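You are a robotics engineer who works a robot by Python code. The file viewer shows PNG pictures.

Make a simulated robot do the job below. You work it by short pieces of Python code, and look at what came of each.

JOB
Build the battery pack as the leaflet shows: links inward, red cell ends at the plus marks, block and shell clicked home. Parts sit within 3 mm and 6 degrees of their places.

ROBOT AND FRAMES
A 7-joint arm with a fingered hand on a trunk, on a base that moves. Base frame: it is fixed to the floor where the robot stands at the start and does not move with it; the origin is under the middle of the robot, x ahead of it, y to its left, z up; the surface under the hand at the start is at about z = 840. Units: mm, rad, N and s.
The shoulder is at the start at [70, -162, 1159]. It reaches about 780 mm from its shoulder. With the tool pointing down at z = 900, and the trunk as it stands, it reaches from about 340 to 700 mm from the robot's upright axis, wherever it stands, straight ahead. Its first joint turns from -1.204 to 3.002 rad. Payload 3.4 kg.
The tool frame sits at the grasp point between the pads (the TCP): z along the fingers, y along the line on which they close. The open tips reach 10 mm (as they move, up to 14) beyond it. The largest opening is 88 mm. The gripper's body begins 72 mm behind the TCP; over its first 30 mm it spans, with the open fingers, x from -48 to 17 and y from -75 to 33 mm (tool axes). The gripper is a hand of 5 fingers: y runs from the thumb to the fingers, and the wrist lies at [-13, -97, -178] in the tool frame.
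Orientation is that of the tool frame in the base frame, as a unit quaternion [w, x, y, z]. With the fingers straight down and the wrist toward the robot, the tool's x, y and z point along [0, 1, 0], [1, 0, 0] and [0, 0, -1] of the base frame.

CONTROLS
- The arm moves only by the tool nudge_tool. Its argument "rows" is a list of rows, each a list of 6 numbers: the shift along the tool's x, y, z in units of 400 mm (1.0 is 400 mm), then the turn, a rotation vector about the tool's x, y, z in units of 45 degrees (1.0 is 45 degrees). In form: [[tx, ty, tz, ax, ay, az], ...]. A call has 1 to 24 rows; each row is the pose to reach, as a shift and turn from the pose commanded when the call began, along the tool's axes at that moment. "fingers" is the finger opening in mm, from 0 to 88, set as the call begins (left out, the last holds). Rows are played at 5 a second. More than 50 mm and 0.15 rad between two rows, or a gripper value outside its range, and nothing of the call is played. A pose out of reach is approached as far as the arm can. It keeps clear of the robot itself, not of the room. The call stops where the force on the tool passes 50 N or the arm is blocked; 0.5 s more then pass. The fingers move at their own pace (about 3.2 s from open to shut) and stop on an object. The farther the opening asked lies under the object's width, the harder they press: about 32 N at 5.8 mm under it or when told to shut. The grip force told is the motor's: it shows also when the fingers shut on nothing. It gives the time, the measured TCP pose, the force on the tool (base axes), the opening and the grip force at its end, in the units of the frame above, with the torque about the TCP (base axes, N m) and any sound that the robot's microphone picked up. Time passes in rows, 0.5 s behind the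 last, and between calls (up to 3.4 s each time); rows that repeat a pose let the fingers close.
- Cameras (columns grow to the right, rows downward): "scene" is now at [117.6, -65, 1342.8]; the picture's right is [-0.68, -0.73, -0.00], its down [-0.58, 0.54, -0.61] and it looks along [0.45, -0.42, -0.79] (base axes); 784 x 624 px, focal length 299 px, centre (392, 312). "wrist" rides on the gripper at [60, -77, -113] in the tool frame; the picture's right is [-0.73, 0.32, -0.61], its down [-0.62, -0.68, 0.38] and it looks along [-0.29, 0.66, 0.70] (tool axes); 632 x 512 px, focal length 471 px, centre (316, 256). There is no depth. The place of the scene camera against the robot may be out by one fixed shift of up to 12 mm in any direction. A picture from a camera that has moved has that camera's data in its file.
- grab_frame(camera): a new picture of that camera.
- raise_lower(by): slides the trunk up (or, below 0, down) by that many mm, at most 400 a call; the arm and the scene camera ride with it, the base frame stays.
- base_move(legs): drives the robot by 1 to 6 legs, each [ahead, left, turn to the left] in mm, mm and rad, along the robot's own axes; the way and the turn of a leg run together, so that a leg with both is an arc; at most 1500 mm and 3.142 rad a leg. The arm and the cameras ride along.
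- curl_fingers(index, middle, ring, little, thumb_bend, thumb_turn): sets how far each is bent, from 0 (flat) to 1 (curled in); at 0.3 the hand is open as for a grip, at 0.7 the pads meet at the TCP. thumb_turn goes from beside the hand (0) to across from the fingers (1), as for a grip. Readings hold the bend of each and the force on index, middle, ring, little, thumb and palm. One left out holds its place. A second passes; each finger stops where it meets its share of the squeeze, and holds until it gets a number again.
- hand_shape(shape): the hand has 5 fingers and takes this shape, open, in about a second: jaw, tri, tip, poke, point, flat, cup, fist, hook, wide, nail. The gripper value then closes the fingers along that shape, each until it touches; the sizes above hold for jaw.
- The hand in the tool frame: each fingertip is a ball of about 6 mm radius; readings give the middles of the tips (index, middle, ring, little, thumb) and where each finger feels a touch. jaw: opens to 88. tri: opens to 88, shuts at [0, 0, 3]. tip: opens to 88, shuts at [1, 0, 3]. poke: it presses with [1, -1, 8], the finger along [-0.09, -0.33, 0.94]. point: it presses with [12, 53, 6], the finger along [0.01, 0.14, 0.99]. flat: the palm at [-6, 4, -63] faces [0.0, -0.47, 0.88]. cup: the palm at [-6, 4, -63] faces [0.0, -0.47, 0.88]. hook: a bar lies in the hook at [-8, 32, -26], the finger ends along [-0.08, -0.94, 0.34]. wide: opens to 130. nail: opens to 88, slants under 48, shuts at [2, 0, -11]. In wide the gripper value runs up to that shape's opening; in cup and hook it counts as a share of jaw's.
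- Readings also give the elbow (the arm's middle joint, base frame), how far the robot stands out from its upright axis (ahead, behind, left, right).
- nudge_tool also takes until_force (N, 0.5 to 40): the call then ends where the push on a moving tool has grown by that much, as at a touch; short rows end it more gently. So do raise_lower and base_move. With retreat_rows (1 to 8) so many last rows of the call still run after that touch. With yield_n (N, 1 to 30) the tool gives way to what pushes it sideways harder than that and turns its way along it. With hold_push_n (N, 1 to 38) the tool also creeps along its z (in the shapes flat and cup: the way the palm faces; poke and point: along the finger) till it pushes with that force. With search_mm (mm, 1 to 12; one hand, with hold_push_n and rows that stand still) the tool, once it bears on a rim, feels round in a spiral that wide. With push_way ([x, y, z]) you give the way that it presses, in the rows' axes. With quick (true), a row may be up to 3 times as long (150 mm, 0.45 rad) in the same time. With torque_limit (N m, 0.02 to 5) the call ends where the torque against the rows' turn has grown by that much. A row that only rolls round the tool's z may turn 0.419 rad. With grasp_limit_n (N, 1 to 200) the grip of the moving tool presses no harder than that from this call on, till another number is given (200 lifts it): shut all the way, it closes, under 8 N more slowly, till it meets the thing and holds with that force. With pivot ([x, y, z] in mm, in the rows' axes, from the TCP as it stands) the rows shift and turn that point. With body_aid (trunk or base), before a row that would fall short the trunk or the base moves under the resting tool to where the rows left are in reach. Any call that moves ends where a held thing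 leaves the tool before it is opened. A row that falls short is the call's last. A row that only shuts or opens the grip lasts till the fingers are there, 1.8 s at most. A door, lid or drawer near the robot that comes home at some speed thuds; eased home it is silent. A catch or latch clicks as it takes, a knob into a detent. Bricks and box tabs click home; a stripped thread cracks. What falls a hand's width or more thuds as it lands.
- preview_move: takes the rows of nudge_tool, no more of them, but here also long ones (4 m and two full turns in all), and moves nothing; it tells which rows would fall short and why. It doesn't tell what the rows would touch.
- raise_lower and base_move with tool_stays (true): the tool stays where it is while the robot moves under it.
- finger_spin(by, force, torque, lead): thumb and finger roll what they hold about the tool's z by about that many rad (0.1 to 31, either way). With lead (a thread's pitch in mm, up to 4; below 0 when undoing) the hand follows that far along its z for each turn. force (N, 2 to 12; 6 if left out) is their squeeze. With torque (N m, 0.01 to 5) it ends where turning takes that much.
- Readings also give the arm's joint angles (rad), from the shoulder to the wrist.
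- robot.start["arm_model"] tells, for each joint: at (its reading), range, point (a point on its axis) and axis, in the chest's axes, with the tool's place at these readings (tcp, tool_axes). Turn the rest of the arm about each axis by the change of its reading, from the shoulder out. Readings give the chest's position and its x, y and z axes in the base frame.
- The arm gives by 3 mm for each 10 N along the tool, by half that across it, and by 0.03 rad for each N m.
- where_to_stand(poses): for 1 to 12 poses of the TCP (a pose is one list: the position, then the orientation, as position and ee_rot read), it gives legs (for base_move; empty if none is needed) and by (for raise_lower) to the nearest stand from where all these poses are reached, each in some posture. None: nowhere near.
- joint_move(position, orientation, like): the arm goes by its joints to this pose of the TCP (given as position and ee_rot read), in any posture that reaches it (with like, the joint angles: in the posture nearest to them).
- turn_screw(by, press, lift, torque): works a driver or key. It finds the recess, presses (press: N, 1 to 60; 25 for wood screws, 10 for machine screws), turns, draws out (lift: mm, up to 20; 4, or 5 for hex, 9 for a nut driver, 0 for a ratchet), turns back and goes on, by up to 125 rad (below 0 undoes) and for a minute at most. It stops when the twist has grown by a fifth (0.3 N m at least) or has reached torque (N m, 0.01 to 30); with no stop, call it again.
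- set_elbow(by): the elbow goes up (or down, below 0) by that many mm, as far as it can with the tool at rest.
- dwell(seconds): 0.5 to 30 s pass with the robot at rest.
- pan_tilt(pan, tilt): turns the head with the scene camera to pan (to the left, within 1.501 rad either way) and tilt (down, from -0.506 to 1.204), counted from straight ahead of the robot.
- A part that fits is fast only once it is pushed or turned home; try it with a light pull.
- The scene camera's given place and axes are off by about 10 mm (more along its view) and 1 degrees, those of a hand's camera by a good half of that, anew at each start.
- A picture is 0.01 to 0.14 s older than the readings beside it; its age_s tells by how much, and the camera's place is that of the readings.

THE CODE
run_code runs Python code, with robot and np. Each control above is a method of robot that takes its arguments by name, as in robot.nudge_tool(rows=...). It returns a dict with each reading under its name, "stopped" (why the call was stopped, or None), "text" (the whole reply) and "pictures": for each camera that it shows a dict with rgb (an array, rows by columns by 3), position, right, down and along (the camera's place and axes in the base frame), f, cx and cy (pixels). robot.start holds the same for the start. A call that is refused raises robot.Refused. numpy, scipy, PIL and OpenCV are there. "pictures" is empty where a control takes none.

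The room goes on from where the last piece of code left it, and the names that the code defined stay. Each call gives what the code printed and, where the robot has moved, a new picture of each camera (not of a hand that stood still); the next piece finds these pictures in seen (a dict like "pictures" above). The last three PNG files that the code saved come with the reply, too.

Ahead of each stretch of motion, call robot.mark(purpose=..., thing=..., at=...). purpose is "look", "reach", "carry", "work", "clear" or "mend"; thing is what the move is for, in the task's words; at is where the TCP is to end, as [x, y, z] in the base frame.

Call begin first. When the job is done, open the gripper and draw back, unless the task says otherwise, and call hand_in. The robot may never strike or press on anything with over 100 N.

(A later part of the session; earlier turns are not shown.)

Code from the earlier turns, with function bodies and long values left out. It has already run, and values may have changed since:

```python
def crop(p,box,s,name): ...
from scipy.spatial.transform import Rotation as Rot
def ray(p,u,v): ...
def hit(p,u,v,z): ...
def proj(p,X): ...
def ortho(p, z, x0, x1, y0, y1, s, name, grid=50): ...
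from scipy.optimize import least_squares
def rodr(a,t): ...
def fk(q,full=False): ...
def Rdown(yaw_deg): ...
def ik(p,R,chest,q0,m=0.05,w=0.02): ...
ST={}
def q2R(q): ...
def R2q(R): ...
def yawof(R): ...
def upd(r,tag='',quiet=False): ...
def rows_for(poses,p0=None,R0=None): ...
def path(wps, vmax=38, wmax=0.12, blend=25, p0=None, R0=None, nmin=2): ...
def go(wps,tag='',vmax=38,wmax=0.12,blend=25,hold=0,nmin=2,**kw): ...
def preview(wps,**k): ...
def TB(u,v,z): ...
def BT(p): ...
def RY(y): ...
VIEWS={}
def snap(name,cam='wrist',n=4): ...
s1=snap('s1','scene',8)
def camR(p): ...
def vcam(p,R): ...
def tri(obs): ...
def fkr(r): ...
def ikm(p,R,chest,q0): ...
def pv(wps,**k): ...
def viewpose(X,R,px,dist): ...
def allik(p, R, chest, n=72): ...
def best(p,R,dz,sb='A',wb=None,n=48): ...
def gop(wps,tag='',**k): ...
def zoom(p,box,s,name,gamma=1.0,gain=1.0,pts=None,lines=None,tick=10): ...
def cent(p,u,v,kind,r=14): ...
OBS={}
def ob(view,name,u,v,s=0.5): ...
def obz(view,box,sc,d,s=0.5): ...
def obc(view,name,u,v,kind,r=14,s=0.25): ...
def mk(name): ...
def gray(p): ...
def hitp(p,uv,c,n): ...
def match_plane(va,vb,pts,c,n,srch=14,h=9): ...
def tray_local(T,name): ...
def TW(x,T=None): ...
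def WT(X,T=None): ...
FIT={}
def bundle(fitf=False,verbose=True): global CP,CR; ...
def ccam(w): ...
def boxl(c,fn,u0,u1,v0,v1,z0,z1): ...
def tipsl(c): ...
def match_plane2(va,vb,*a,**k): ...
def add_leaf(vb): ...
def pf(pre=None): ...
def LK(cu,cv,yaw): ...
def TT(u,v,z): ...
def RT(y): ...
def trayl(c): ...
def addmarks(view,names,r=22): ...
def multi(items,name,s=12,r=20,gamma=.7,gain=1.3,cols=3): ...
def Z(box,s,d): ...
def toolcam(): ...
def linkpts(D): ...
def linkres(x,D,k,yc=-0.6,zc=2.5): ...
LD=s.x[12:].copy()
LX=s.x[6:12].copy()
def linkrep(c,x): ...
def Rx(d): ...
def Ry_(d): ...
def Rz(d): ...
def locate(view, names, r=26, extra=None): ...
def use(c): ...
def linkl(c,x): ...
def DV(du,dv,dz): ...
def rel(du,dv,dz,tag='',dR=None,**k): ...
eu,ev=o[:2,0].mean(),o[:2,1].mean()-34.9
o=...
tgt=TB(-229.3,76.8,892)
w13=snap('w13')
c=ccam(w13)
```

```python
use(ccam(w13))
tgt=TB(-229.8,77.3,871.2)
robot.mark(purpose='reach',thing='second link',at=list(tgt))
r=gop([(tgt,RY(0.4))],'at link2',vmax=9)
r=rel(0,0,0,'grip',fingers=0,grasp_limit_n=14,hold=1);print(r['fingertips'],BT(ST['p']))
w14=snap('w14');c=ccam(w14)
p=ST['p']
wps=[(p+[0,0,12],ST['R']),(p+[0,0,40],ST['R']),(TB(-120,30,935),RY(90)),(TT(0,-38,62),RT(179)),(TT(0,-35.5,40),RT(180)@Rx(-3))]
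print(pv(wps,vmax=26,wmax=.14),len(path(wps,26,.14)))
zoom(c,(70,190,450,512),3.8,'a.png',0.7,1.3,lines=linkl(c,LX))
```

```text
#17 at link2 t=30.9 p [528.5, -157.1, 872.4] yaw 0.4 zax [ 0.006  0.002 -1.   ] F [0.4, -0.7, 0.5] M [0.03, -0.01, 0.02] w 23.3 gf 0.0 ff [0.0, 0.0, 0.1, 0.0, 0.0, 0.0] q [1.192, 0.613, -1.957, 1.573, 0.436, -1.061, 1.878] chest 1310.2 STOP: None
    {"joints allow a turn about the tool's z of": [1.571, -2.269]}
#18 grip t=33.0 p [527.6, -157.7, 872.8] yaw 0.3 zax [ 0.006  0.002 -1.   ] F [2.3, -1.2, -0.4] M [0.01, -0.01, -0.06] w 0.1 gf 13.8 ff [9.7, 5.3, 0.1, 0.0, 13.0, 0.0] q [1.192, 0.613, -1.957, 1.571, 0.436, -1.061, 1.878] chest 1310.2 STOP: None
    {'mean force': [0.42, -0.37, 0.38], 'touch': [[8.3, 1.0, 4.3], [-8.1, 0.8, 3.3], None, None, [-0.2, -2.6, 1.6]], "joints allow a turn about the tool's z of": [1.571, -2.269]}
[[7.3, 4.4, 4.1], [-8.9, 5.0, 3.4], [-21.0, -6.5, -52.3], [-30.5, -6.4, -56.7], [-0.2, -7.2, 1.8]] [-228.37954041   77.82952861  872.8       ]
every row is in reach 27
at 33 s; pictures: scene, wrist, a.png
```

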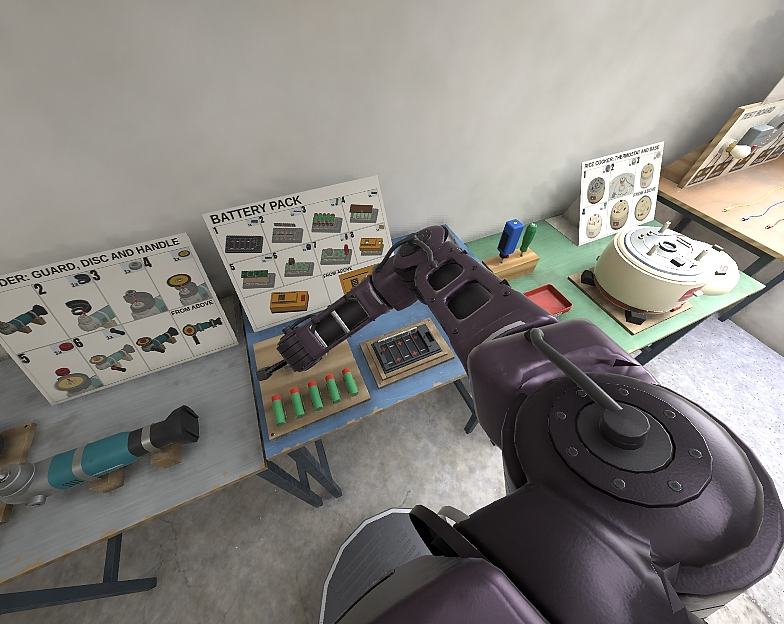

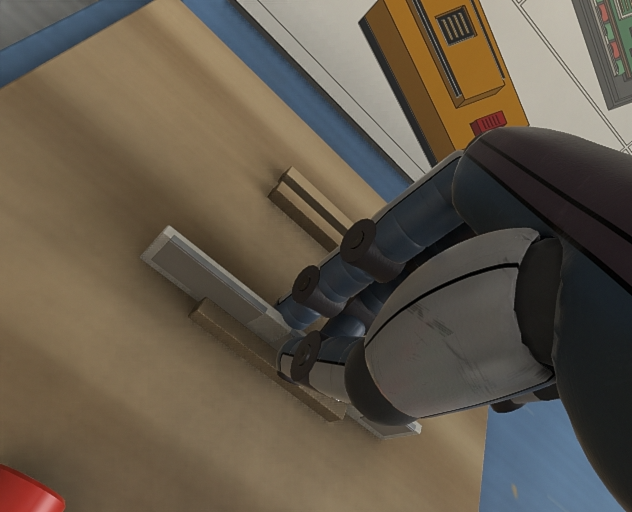

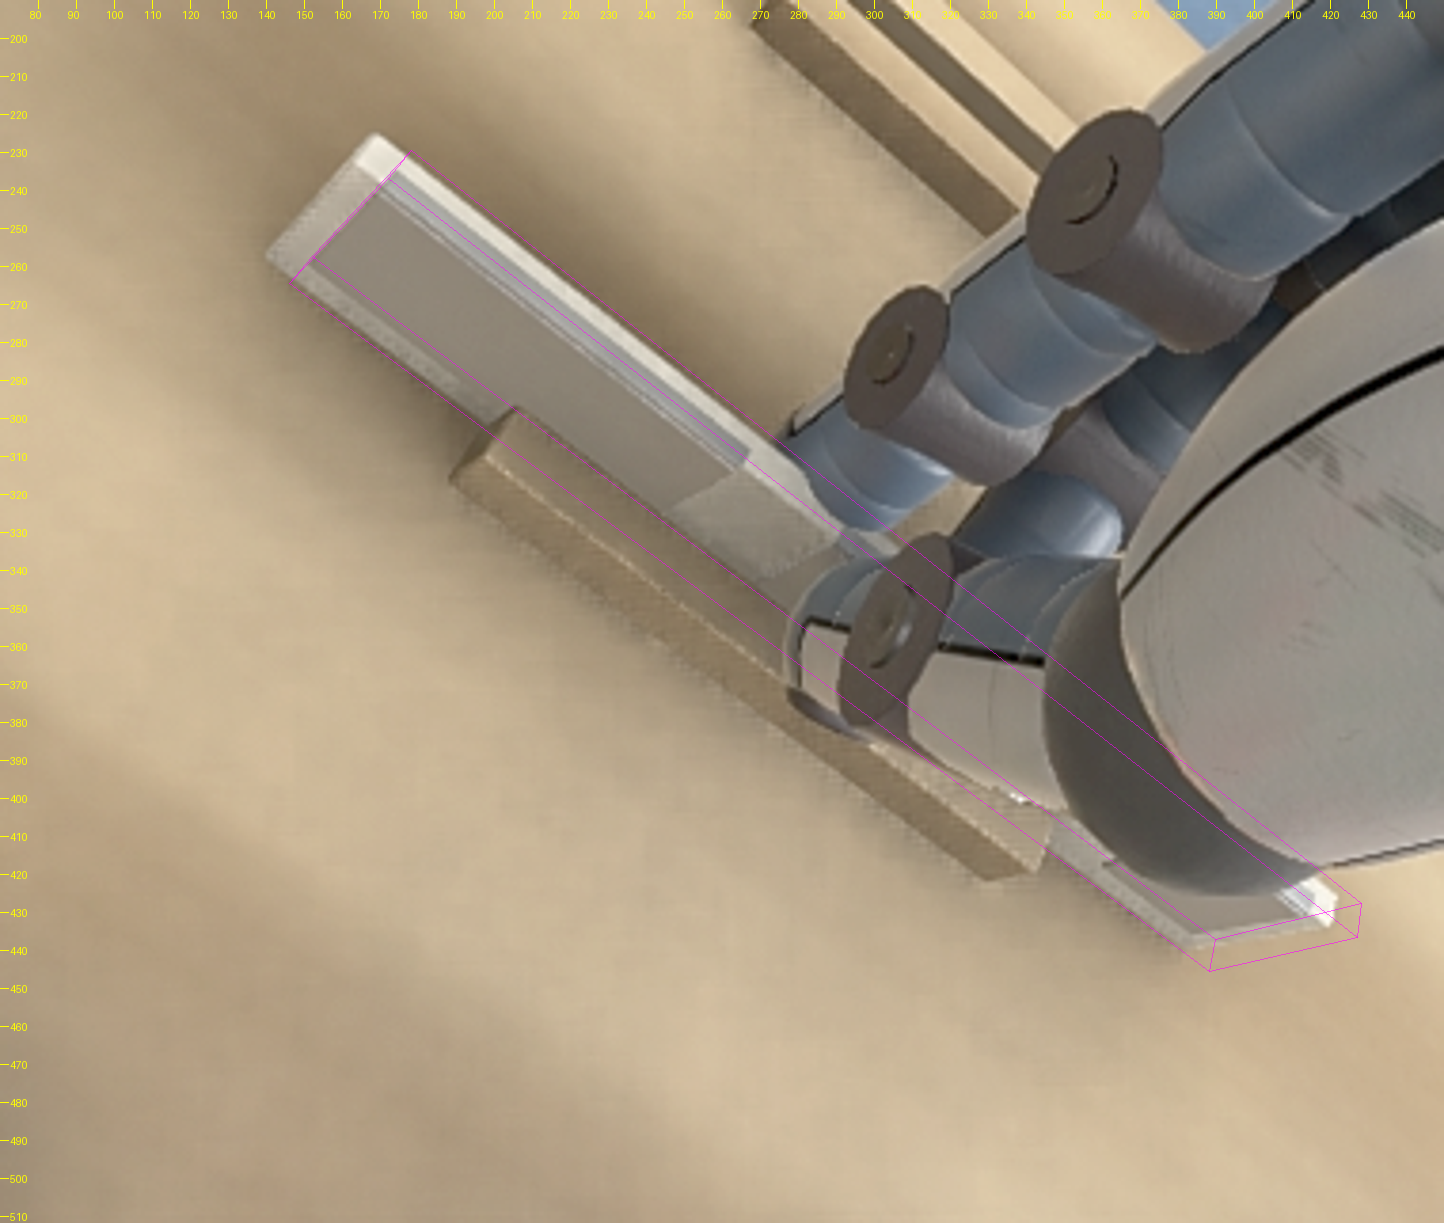

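```python
robot.mark(purpose='carry',thing='second link, turned round, into the near slot',at=list(TT(0,-35.5,23)))
r=rel(0,0,16,'lift',vmax=8);print(r['fingertips'])
assert r['finger forces'][4]>8
p=ST['p']
wps=[(p+[-4,-8,24],RY(14)),(TB(-120,25,930),RY(90)),(TT(-4,-38,60),RT(172)),(TT(0,-36,44),RT(180)@Rx(-3))]
print(len(path(wps,26,.14)))
r=gop(wps,'link2 over slot',vmax=26,wmax=.14);print(r['fingertips'],r['elbow'])
w15=snap('w15');c=ccam(w15);print(WT(c['tp']))
zoom(c,(0,150,480,512),3,'a.png',0.7,1.3,lines=trayl(c))
multi([(w15,157,243),(w15,403,428)],'b.png',12,25,cols=2)
```

```text
#19 lift t=34.2 p [526.0, -157.4, 888.5] yaw 0.4 zax [ 0.006  0.002 -1.   ] F [-0.1, -0.3, 0.5] M [0.01, -0.01, 0.0] w 0.1 gf 13.8 ff [7.9, 5.6, 0.1, 0.0, 13.8, 0.0] q [1.222, 0.639, -1.944, 1.63, 0.459, -1.096, 1.859] chest 1310.2 STOP: None
    {'touch': [[8.0, 0.9, 3.7], [-8.9, 1.3, 2.9], None, None, [-0.5, -3.2, 1.7]], "joints allow a turn about the tool's z of": [1.745, -1.222]}
[[7.3, 4.4, 4.1], [-8.9, 5.0, 3.4], [-20.5, -4.0, -55.1], [-32.1, -3.9, -58.7], [-0.2, -7.2, 1.8]]
24
#20 link2 over slot t=40.1 p [358.4, -338.7, 903.1] yaw 180.5 zax [-0.054  0.02  -0.998] F [0.8, -0.3, -0.5] M [0.02, -0.02, 0.0] w 0.1 gf 14.0 ff [7.5, 6.0, 0.0, 0.1, 13.5, 0.0] q [1.372, 0.902, -2.187, 1.234, 2.129, -1.415, -2.695] chest 1311.2 STOP: None
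    {'touch': [[6.1, 1.3, 2.8], [-8.8, 1.1, 2.6], None, None, [-0.6, -2.7, 1.9]], "joints allow a turn about the tool's z of": [2.094, -0.698]}
[[6.0, 4.2, 3.6], [-8.9, 5.0, 3.4], [-20.0, -3.1, -55.2], [-32.1, -3.9, -58.7], [-1.6, -7.0, 2.4]] [270.8, -389.6, 1253.0]
[  1.70544959 -34.40666377  45.42474781]
at 40 s; pictures: scene, wrist, a.png, b.png
```

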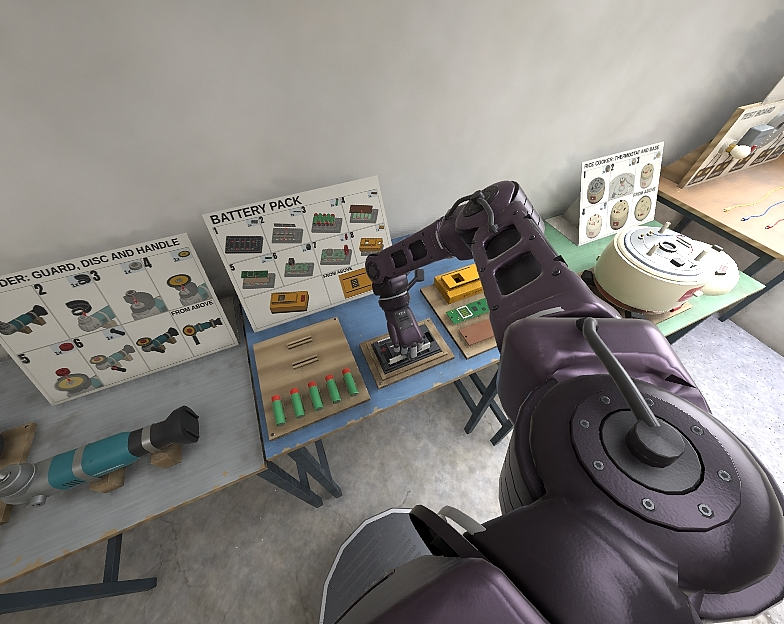

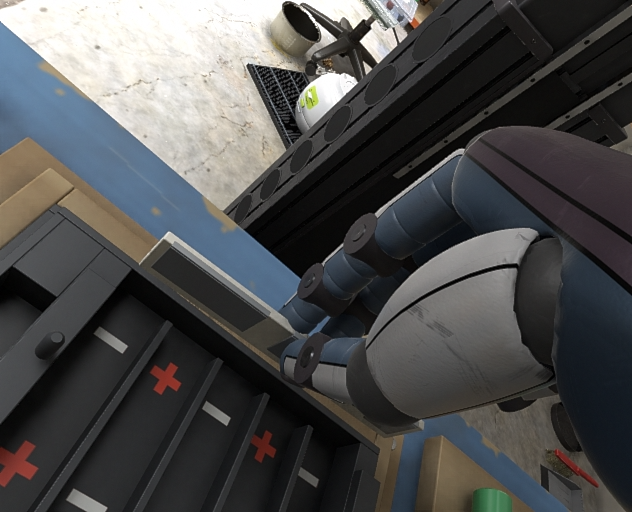

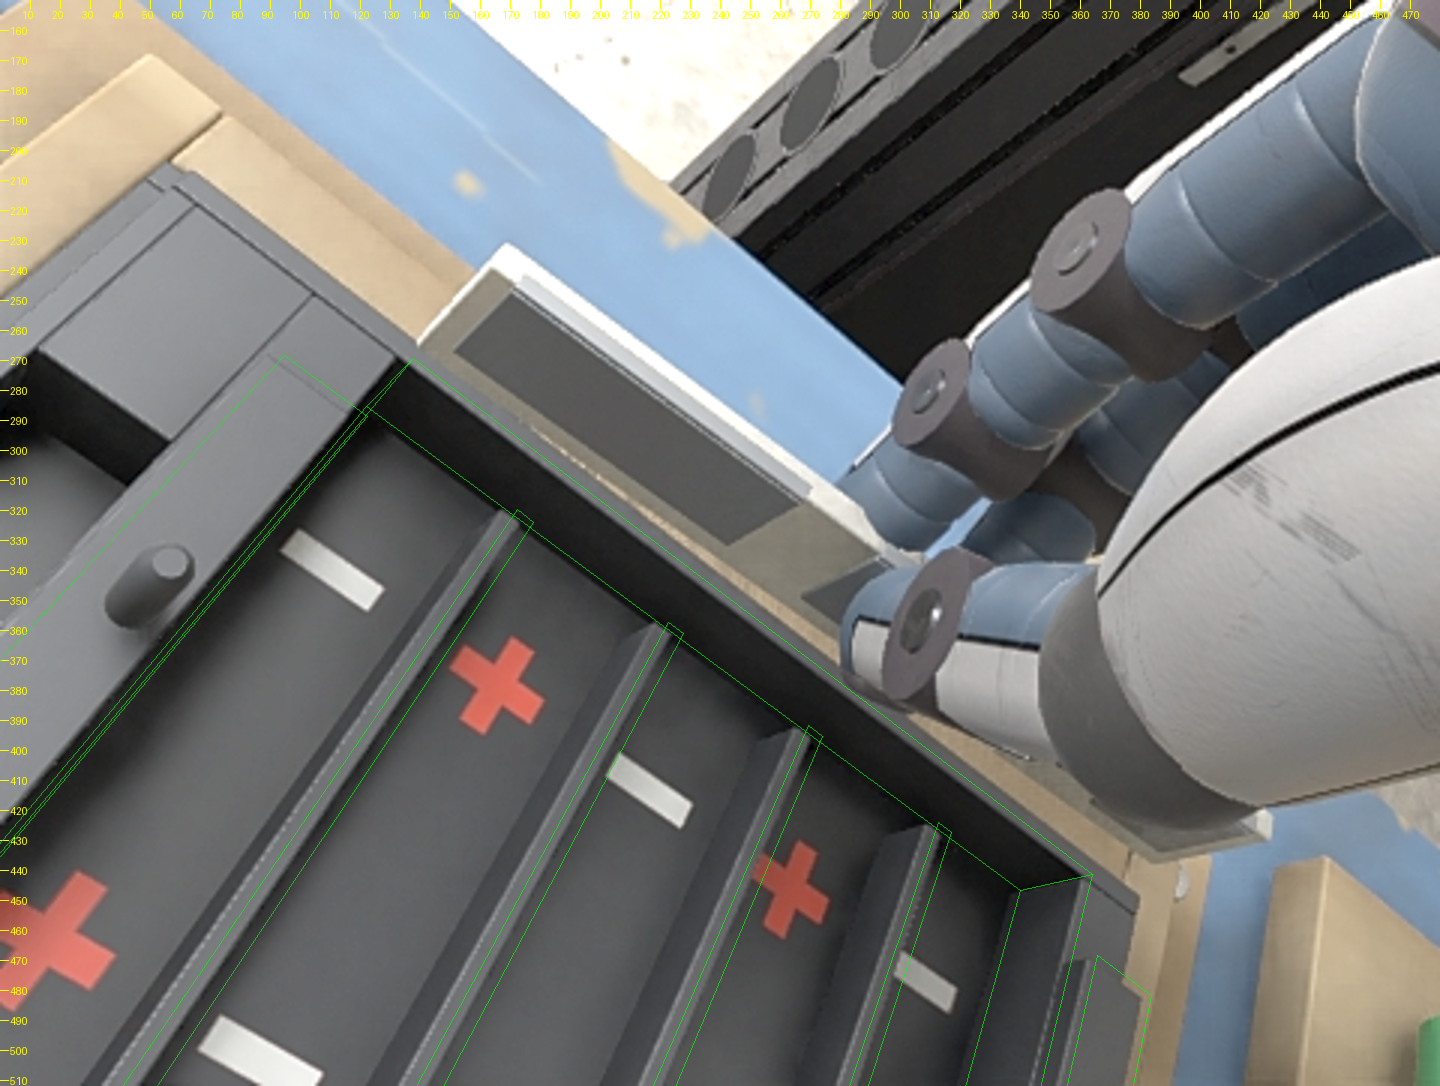

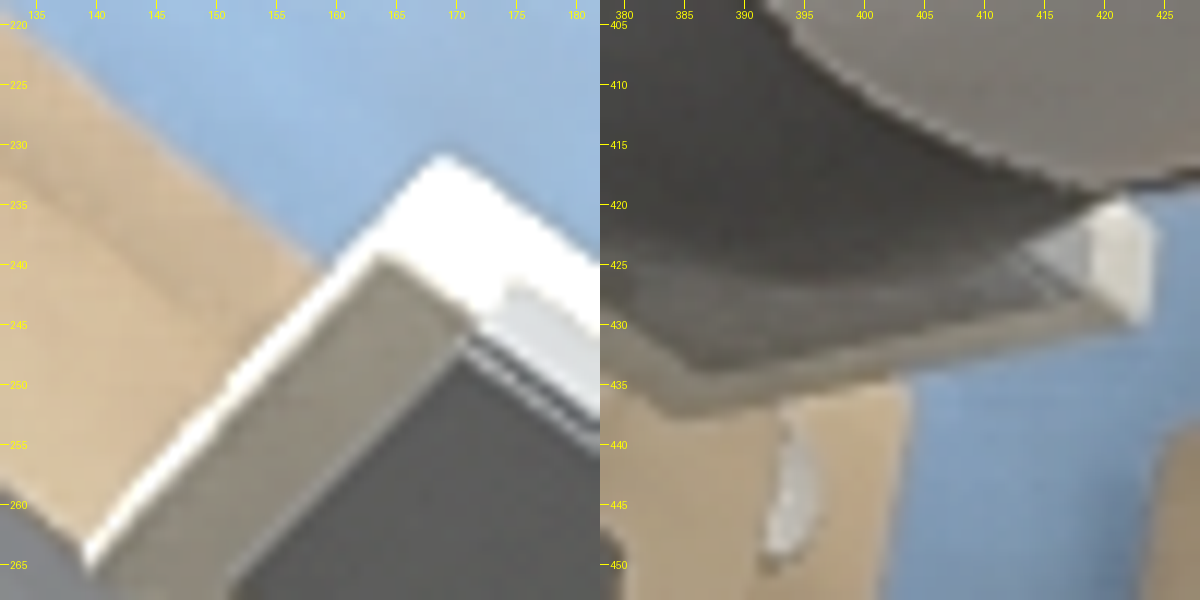

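```python
for k,(u,v) in dict(m5N=(111,340),m4N=(166,378),m3N=(216,413)).items(): obc('w15',k,u,v,mk(k),23)
obz('w15',(0,150),3,dict(cNR=(396,353),eN=(197,206),pNR=(39,350),lRNo=(266,355),r4Nr=(504,507),r4Nl=(519,519),r3Nr=(656,621),r3Nl=(670,632),r2Nr=(798,727),r2Nl=(811,737),r1Nr=(930,824),r1Nl=(941,833),cNL=(1086,877),lLNi=(1087,958)),.7)
FIT['w15']=ccam(w15);bundle()
k15={**Z((132,218),12,dict(LF=(445,147),LN=(372,240),LB=(78,567),PLT=(470,358))),**Z((328,403),12,dict(RF=(1159,226),RN=(1148,330),RB=(682,422),PRB=(707,373),PRT=(1056,298))),'PLB':(151.3,267.6)}
s=least_squares(lambda x:linkres(x,LD,k15,-0.95,2.6),np.zeros(6));LX=s.x;print(s.x[:3].round(2),np.degrees(s.x[3:]).round(2),2*s.cost)
o=linkrep(FIT['w15'],LX)
```

```text
cost 233 n 421 mount [-3.67  3.08  5.29  4.89 -9.32 -6.16 -0.  ] sd [0.32 0.34 0.66 1.37 1.1  2.12 0.01]
{'cu': '-3.02±0.19', 'cv': '13.33±0.21', 'yaw': '0.28±0.12', 'zf': '856.36±0.68', 'pit': '21.57±0.04', 'mo': '20.35±0.04', 'rl': '32.82±0.07', 'rt': '1.11±0.04', 'rh': '8.87±0.10', 'cl': '52.65±0.11', 'cw': '36.97±0.09', 'wh': '13.86±0.12', 'lw': '25.78±0.08', 'lh': '18.29±0.14', 'lt': '9.55±0.11', 'ow': '40.02±0.21', 'pw': '15.45±0.15', 'el': '76.86±0.17'}
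w4 52 rms 0.27 [-0.2  0.3  0.5  1.  -0.1 -1.  -0.4  0.4 -0.2 -0.1  1.8 -0.2] []
w2 53 rms 0.23 [ 1.4  0.1 -0.1 -0.4  2.7  0.9 -0.9 -0.1  0.   0.2 -0.2 -0.3] []
w3 18 rms 0.07 [-0.2 -0.3  0.3  0.2 -0.9 -1.  -0.7 -0.3 -0.3 -1.8  0.4 -1.3] []
w1 46 rms 0.07 [-0.1 -0.7  0.1  1.1 -2.1  0.5  0.3  0.   0.1 -3.  -0.4  1.2] []
w0 27 rms 0.16 [-0.8  0.3 -0.5 -1.9  0.8  1.3  0.4 -0.3  0.2  0.8  2.5  0.1] []
w5 17 rms 0.05 [-0.8  0.6  0.5  0.1 -0.7  0.5  0.7 -0.5 -0.6 -0.8  0.   0.7] []
w8 11 rms 0.35 [-0.3 -0.5 -0.3 -0.3  1.1  0.7 -0.1 -0.2 -0.5  0.6  0.9  2. ] []
w9 3 rms 0.17 [ 0.6  0.7  0.3 -0.7 -0.6 -0.5  0.5 -0.3 -0.2  1.2 -1.7 -0.1] []
w10 3 rms 0.19 [-0.3 -1.2  0.2  0.7  0.  -0.3 -0.1  0.6  0.5 -0.4  0.   1. ] []
w11 3 rms 0.19 [-0.5 -0.4  0.2  0.3 -0.8 -0.1  0.7  0.1 -0.2  0.5 -1.1  1.6] []
w12 2 rms 0.15 [ 0.8  1.1  0.1  1.8  0.2 -1.  -0.1  0.3 -0.3  0.9 -0.3 -0.7] []
w15 17 rms 0.62 [-0.1  0.6 -0.5  0.6  0.9  0.4  0.1 -0.2  0.6 -0.5  0.4 -1.6] [('m5N', [-1.9, -1.2]), ('cNR', [0.4, 1.5])]
[-0.24 -0.61  0.48] [ 2.55  0.06 -2.35] 30.494982367537407
link bottom ends [[52.6, -32.16, 27.83], [-51.19, -36.92, 28.1]] top ends [[52.64, -31.91, 45.59], [-51.16, -36.66, 45.86]] tcp [  0.99 -34.86  46.25]
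at 40 s; pictures: none, as the robot has not moved
```

```python
del OBS['w15']['m5N'];bundle(verbose=False)
s=least_squares(lambda x:linkres(x,LD,k15,-0.95,2.6),np.zeros(6));LX=s.x
def tool_for(objp,objR,x):
    R=objR@Rot.from_rotvec(x[3:6]).as_matrix().T;return objp-R@x[:3],R
use(FIT['w15'])
robot.mark(purpose='carry',thing='second link into the near slot',at=list(TT(0,-35.5,23)))
r=gop([tool_for(TT(0,-34.5,33.8),RT(180),LX)],'link2 lower',vmax=5,hold=1);print(r['fingertips'])
w16=snap('w16');c=locate('w16',['m4N','m3N'],26);o=linkrep(c,LX)
zoom(c,(70,190,450,512),3.8,'a.png',0.7,1.3,lines=trayl(c)+linkl(c,LX))
```

```text
cost 196 n 419 mount [-3.73  3.13  5.35  4.94 -9.42 -6.18 -0.  ] sd [0.32 0.34 0.66 1.37 1.1  2.12 0.01]
{'cu': '-2.96±0.19', 'cv': '13.38±0.21', 'yaw': '0.28±0.12', 'zf': '856.35±0.68', 'pit': '21.58±0.04', 'mo': '20.34±0.04', 'rl': '32.81±0.07', 'rt': '1.11±0.04', 'rh': '8.87±0.10', 'cl': '52.62±0.11', 'cw': '36.96±0.09', 'wh': '13.86±0.12', 'lw': '25.77±0.08', 'lh': '18.28±0.14', 'lt': '9.53±0.11', 'ow': '40.01±0.21', 'pw': '15.44±0.15', 'el': '76.77±0.17'}
#21 link2 lower t=41.2 p [358.8, -336.9, 890.1] yaw 178.1 zax [-0.041  0.011 -0.999] F [0.3, 1.4, -0.6] M [0.02, -0.01, 0.0] w 0.1 gf 13.5 ff [7.5, 6.1, 0.0, 0.1, 13.4, 0.0] q [1.337, 0.899, -2.175, 1.215, 2.138, -1.375, -2.67] chest 1311.2 STOP: None
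    {'touch': [[5.7, 1.4, 2.9], [-8.1, 1.6, 2.7], None, None, [-0.6, -3.3, 1.6]], "joints allow a turn about the tool's z of": [2.094, -0.873]}
[[6.0, 4.2, 3.6], [-8.9, 5.0, 3.4], [-20.0, -3.1, -55.2], [-32.1, -3.9, -58.7], [-1.6, -7.0, 2.4]]
m4N [ 1.5 -0. ] m3N [ 1.3 -0.5] 
locate w16 [ 0.16 -0.42 -0.06 -0.33 -0.06 -0.61] res 0.18 tcp [  0.38 -36.13  34.16]
link bottom ends [[52.16, -35.48, 16.15], [-51.74, -35.56, 15.56]] top ends [[52.06, -35.53, 33.91], [-51.84, -35.6, 33.32]] tcp [  0.38 -36.13  34.16]
at 41 s; pictures: scene, wrist, a.png
```

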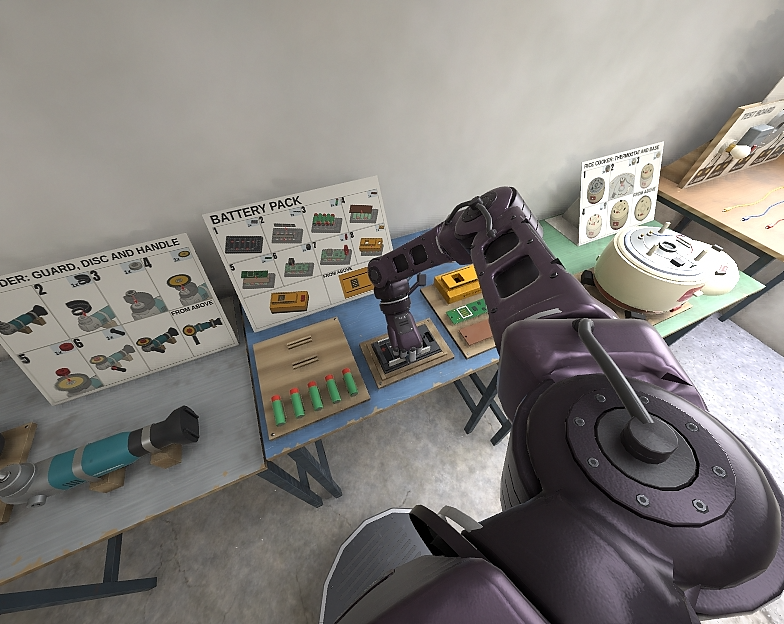

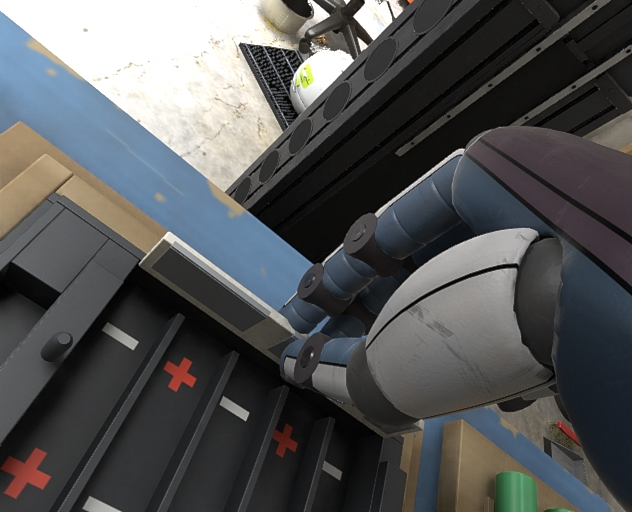

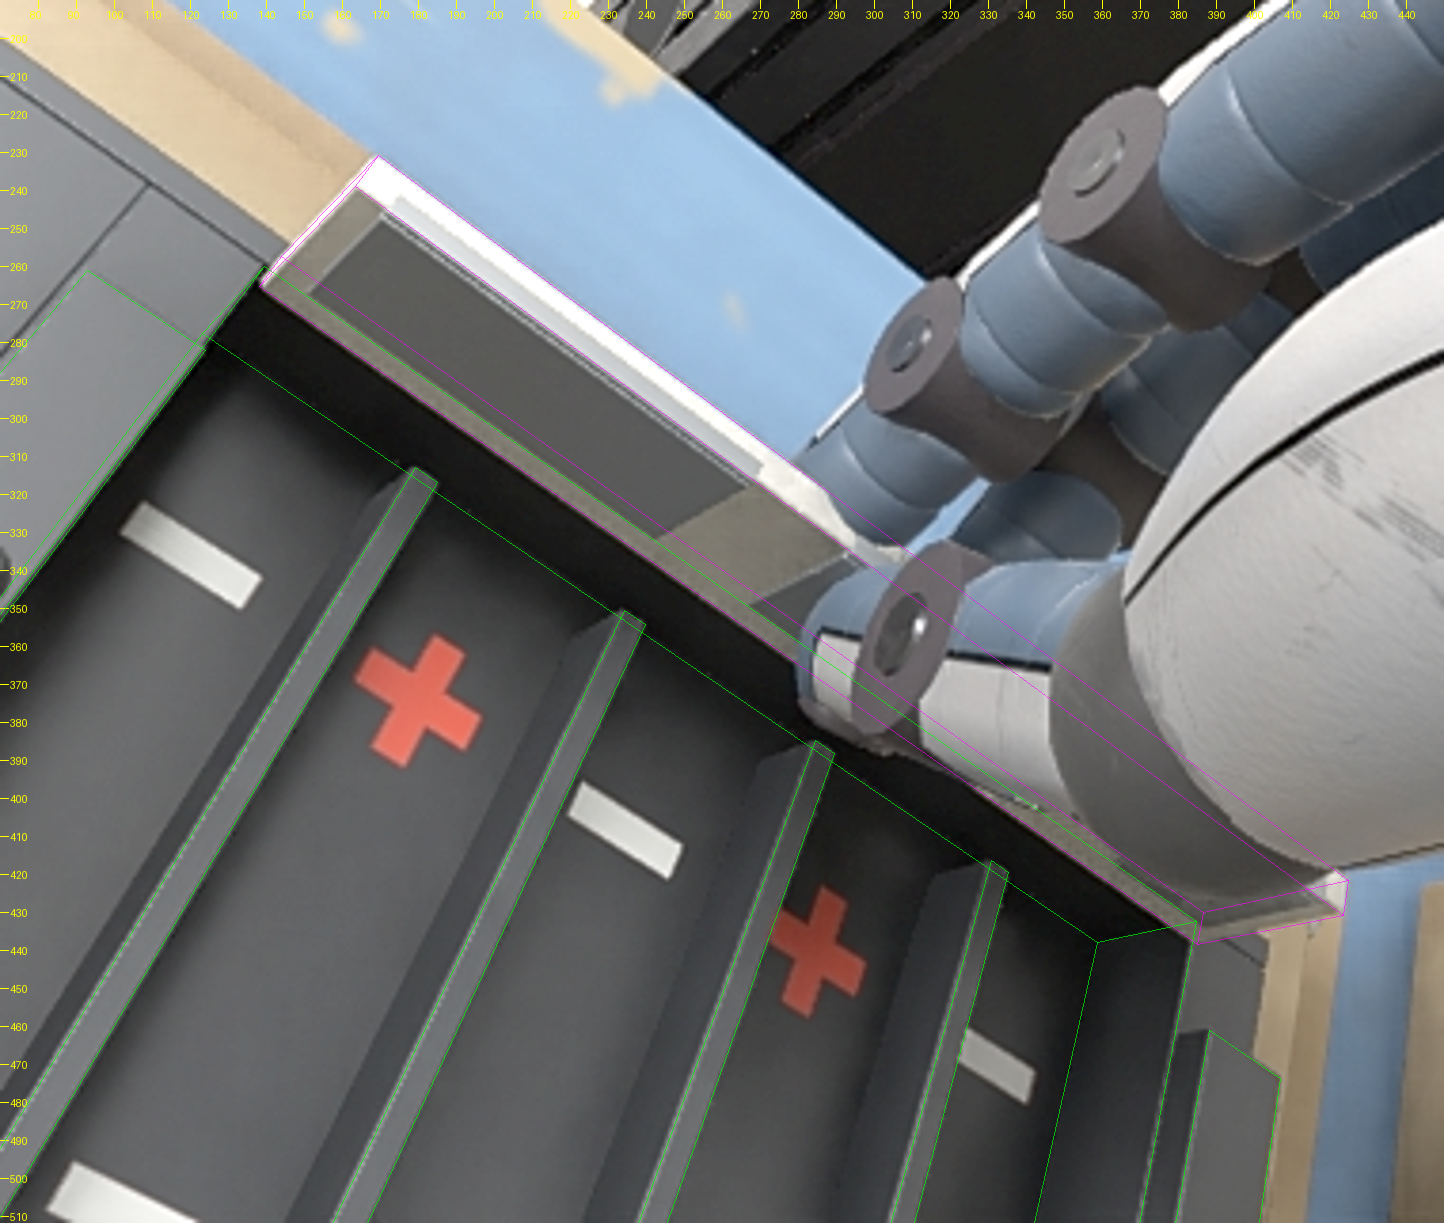

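```python
p=ST['p'];R=ST['R']
r=go([(p+DV(-0.2,0.9,-0.8),R),(p+DV(-0.2,0.9,-4.5),R)],'in',vmax=1.6,blend=0,until_force=2)
w17=snap('w17');c=locate('w17',['m4N','m3N'],26);o=linkrep(c,LX)
eu,ev=o[:2,0].mean(),o[:2,1].mean()+35.1
if not r['stopped']:
    p=ST['p'];R=ST['R'];dz=o[:2,2].mean()-5.3
    r=go([(p+DV(-eu*.5,-ev,-0.8),R),(p+DV(-eu*.5,-ev,-dz),R)],'in',vmax=1.6,blend=0,until_force=2)
    w18=snap('w18');c=locate('w18',['m4N','m3N'],26);o=linkrep(c,LX)
zoom(c,(70,190,450,512),3.8,'a.png',0.7,1.3,lines=trayl(c)+linkl(c,LX))
```

```text
#22 in t=42.5 p [359.4, -338.4, 885.1] yaw 178.1 zax [-0.041  0.011 -0.999] F [0.4, -0.4, 0.5] M [0.0, 0.03, -0.02] w 0.1 gf 13.9 ff [7.5, 6.0, 0.0, 0.0, 13.4, 0.1] q [1.319, 0.885, -2.168, 1.187, 2.142, -1.374, -2.683] chest 1311.2 STOP: None
    {'touch': [[5.8, 0.4, 3.2], [-8.2, 1.6, 3.8], None, None, [-1.3, -3.1, 2.8]], "joints allow a turn about the tool's z of": [2.269, -0.698]}
m4N [ 0.2 -0.4] m3N [-0.  -0.8] 
locate w17 [ 0.22 -0.06  0.12 -0.1  -0.14 -0.47] res 0.18 tcp [  0.25 -34.56  29.2 ]
link bottom ends [[52.03, -33.94, 11.21], [-51.87, -33.98, 10.58]] top ends [[51.93, -33.97, 28.97], [-51.98, -34.01, 28.35]] tcp [  0.25 -34.56  29.2 ]
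#23 in t=44.1 p [356.7, -335.4, 880.5] yaw 177.9 zax [-0.042  0.012 -0.999] F [-0.6, 0.1, 0.3] M [-0.03, 0.03, -0.07] w 0.1 gf 14.6 ff [10.6, 4.7, 0.0, 0.1, 14.5, 0.0] q [1.302, 0.88, -2.164, 1.178, 2.142, -1.365, -2.686] chest 1310.4 STOP: None
    {'touch': [[10.6, -0.9, 4.2], [-9.0, 0.3, 2.4], None, None, [-0.4, -4.7, 3.0]], "joints allow a turn about the tool's z of": [2.443, -0.698]}
m4N [ 3.8 -4.1] m3N [ 3.4 -4.8] 
locate w18 [ 1.43 -0.77 -0.42 -0.52 -0.14 -1.05] res 0.36 tcp [ -0.31 -36.18  23.7 ]
link bottom ends [[51.46, -35.68, 5.67], [-52.44, -35.53, 5.12]] top ends [[51.37, -35.69, 23.43], [-52.54, -35.53, 22.89]] tcp [ -0.31 -36.18  23.7 ]
at 44 s; pictures: scene, wrist, a.png
```

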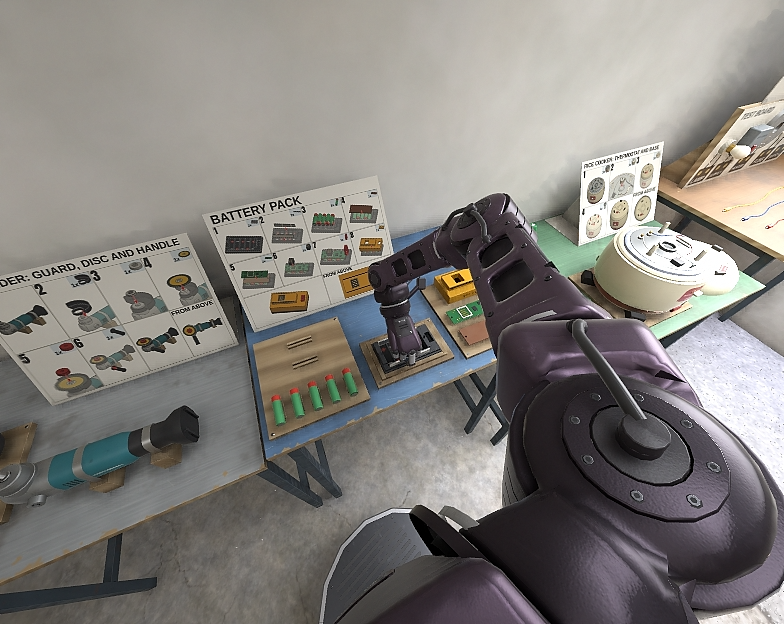

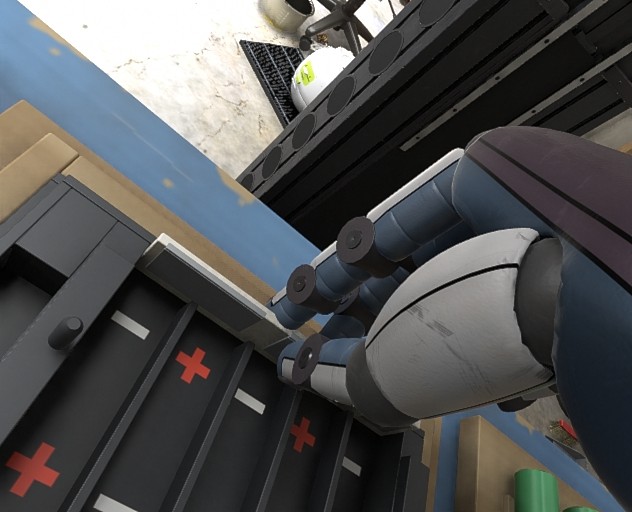

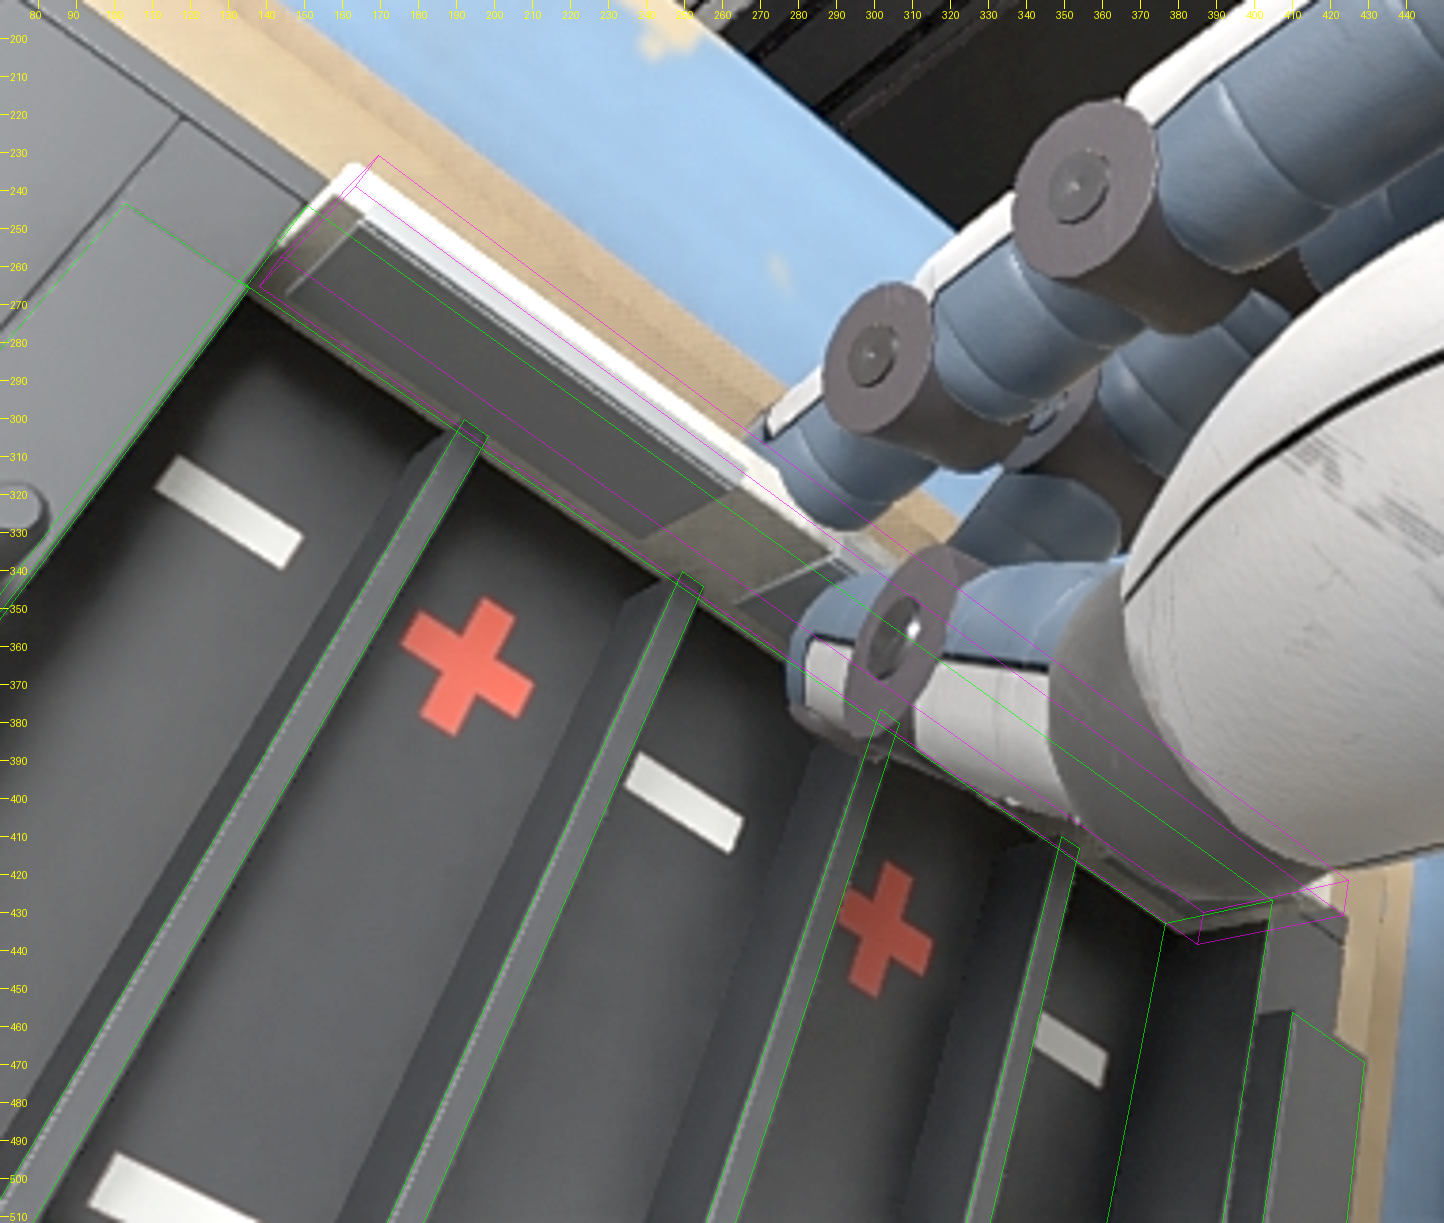

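```python
robot.mark(purpose='clear',thing='second link',at=list(ST['p']))
r=rel(0,0.3,0,'release',fingers=24,hold=1)
w19=snap('w19');c=locate('w19',['m4N'],26)
zoom(c,(70,190,450,512),3.8,'a.png',0.7,1.3,lines=boxl(c,TT,-52,52,-33.5,-36.7,0,17.8))
zoom(s1,(215,270,375,420),9,'b.png')
zoom(s1,(345,200,580,365),6,'c.png')
```

```text
#24 release t=45.7 p [357.0, -335.5, 880.4] yaw 178.0 zax [-0.042  0.008 -0.999] F [0.2, -0.5, 0.2] M [-0.01, 0.02, -0.01] w 24.6 gf 0.0 ff [0.0, 0.0, 0.1, 0.1, 0.0, 0.1] q [1.304, 0.878, -2.164, 1.178, 2.14, -1.365, -2.686] chest 1310.4 STOP: None
    {"joints allow a turn about the tool's z of": [2.443, -0.873]}
m4N [ 3.4 -4.1] 
locate w19 [ 1.2  -0.59 -0.55  0.01 -0.26  0.29] res 0.06 tcp [ -0.27 -36.07  23.37]
at 46 s; pictures: scene, wrist, a.png, b.png, c.png
```

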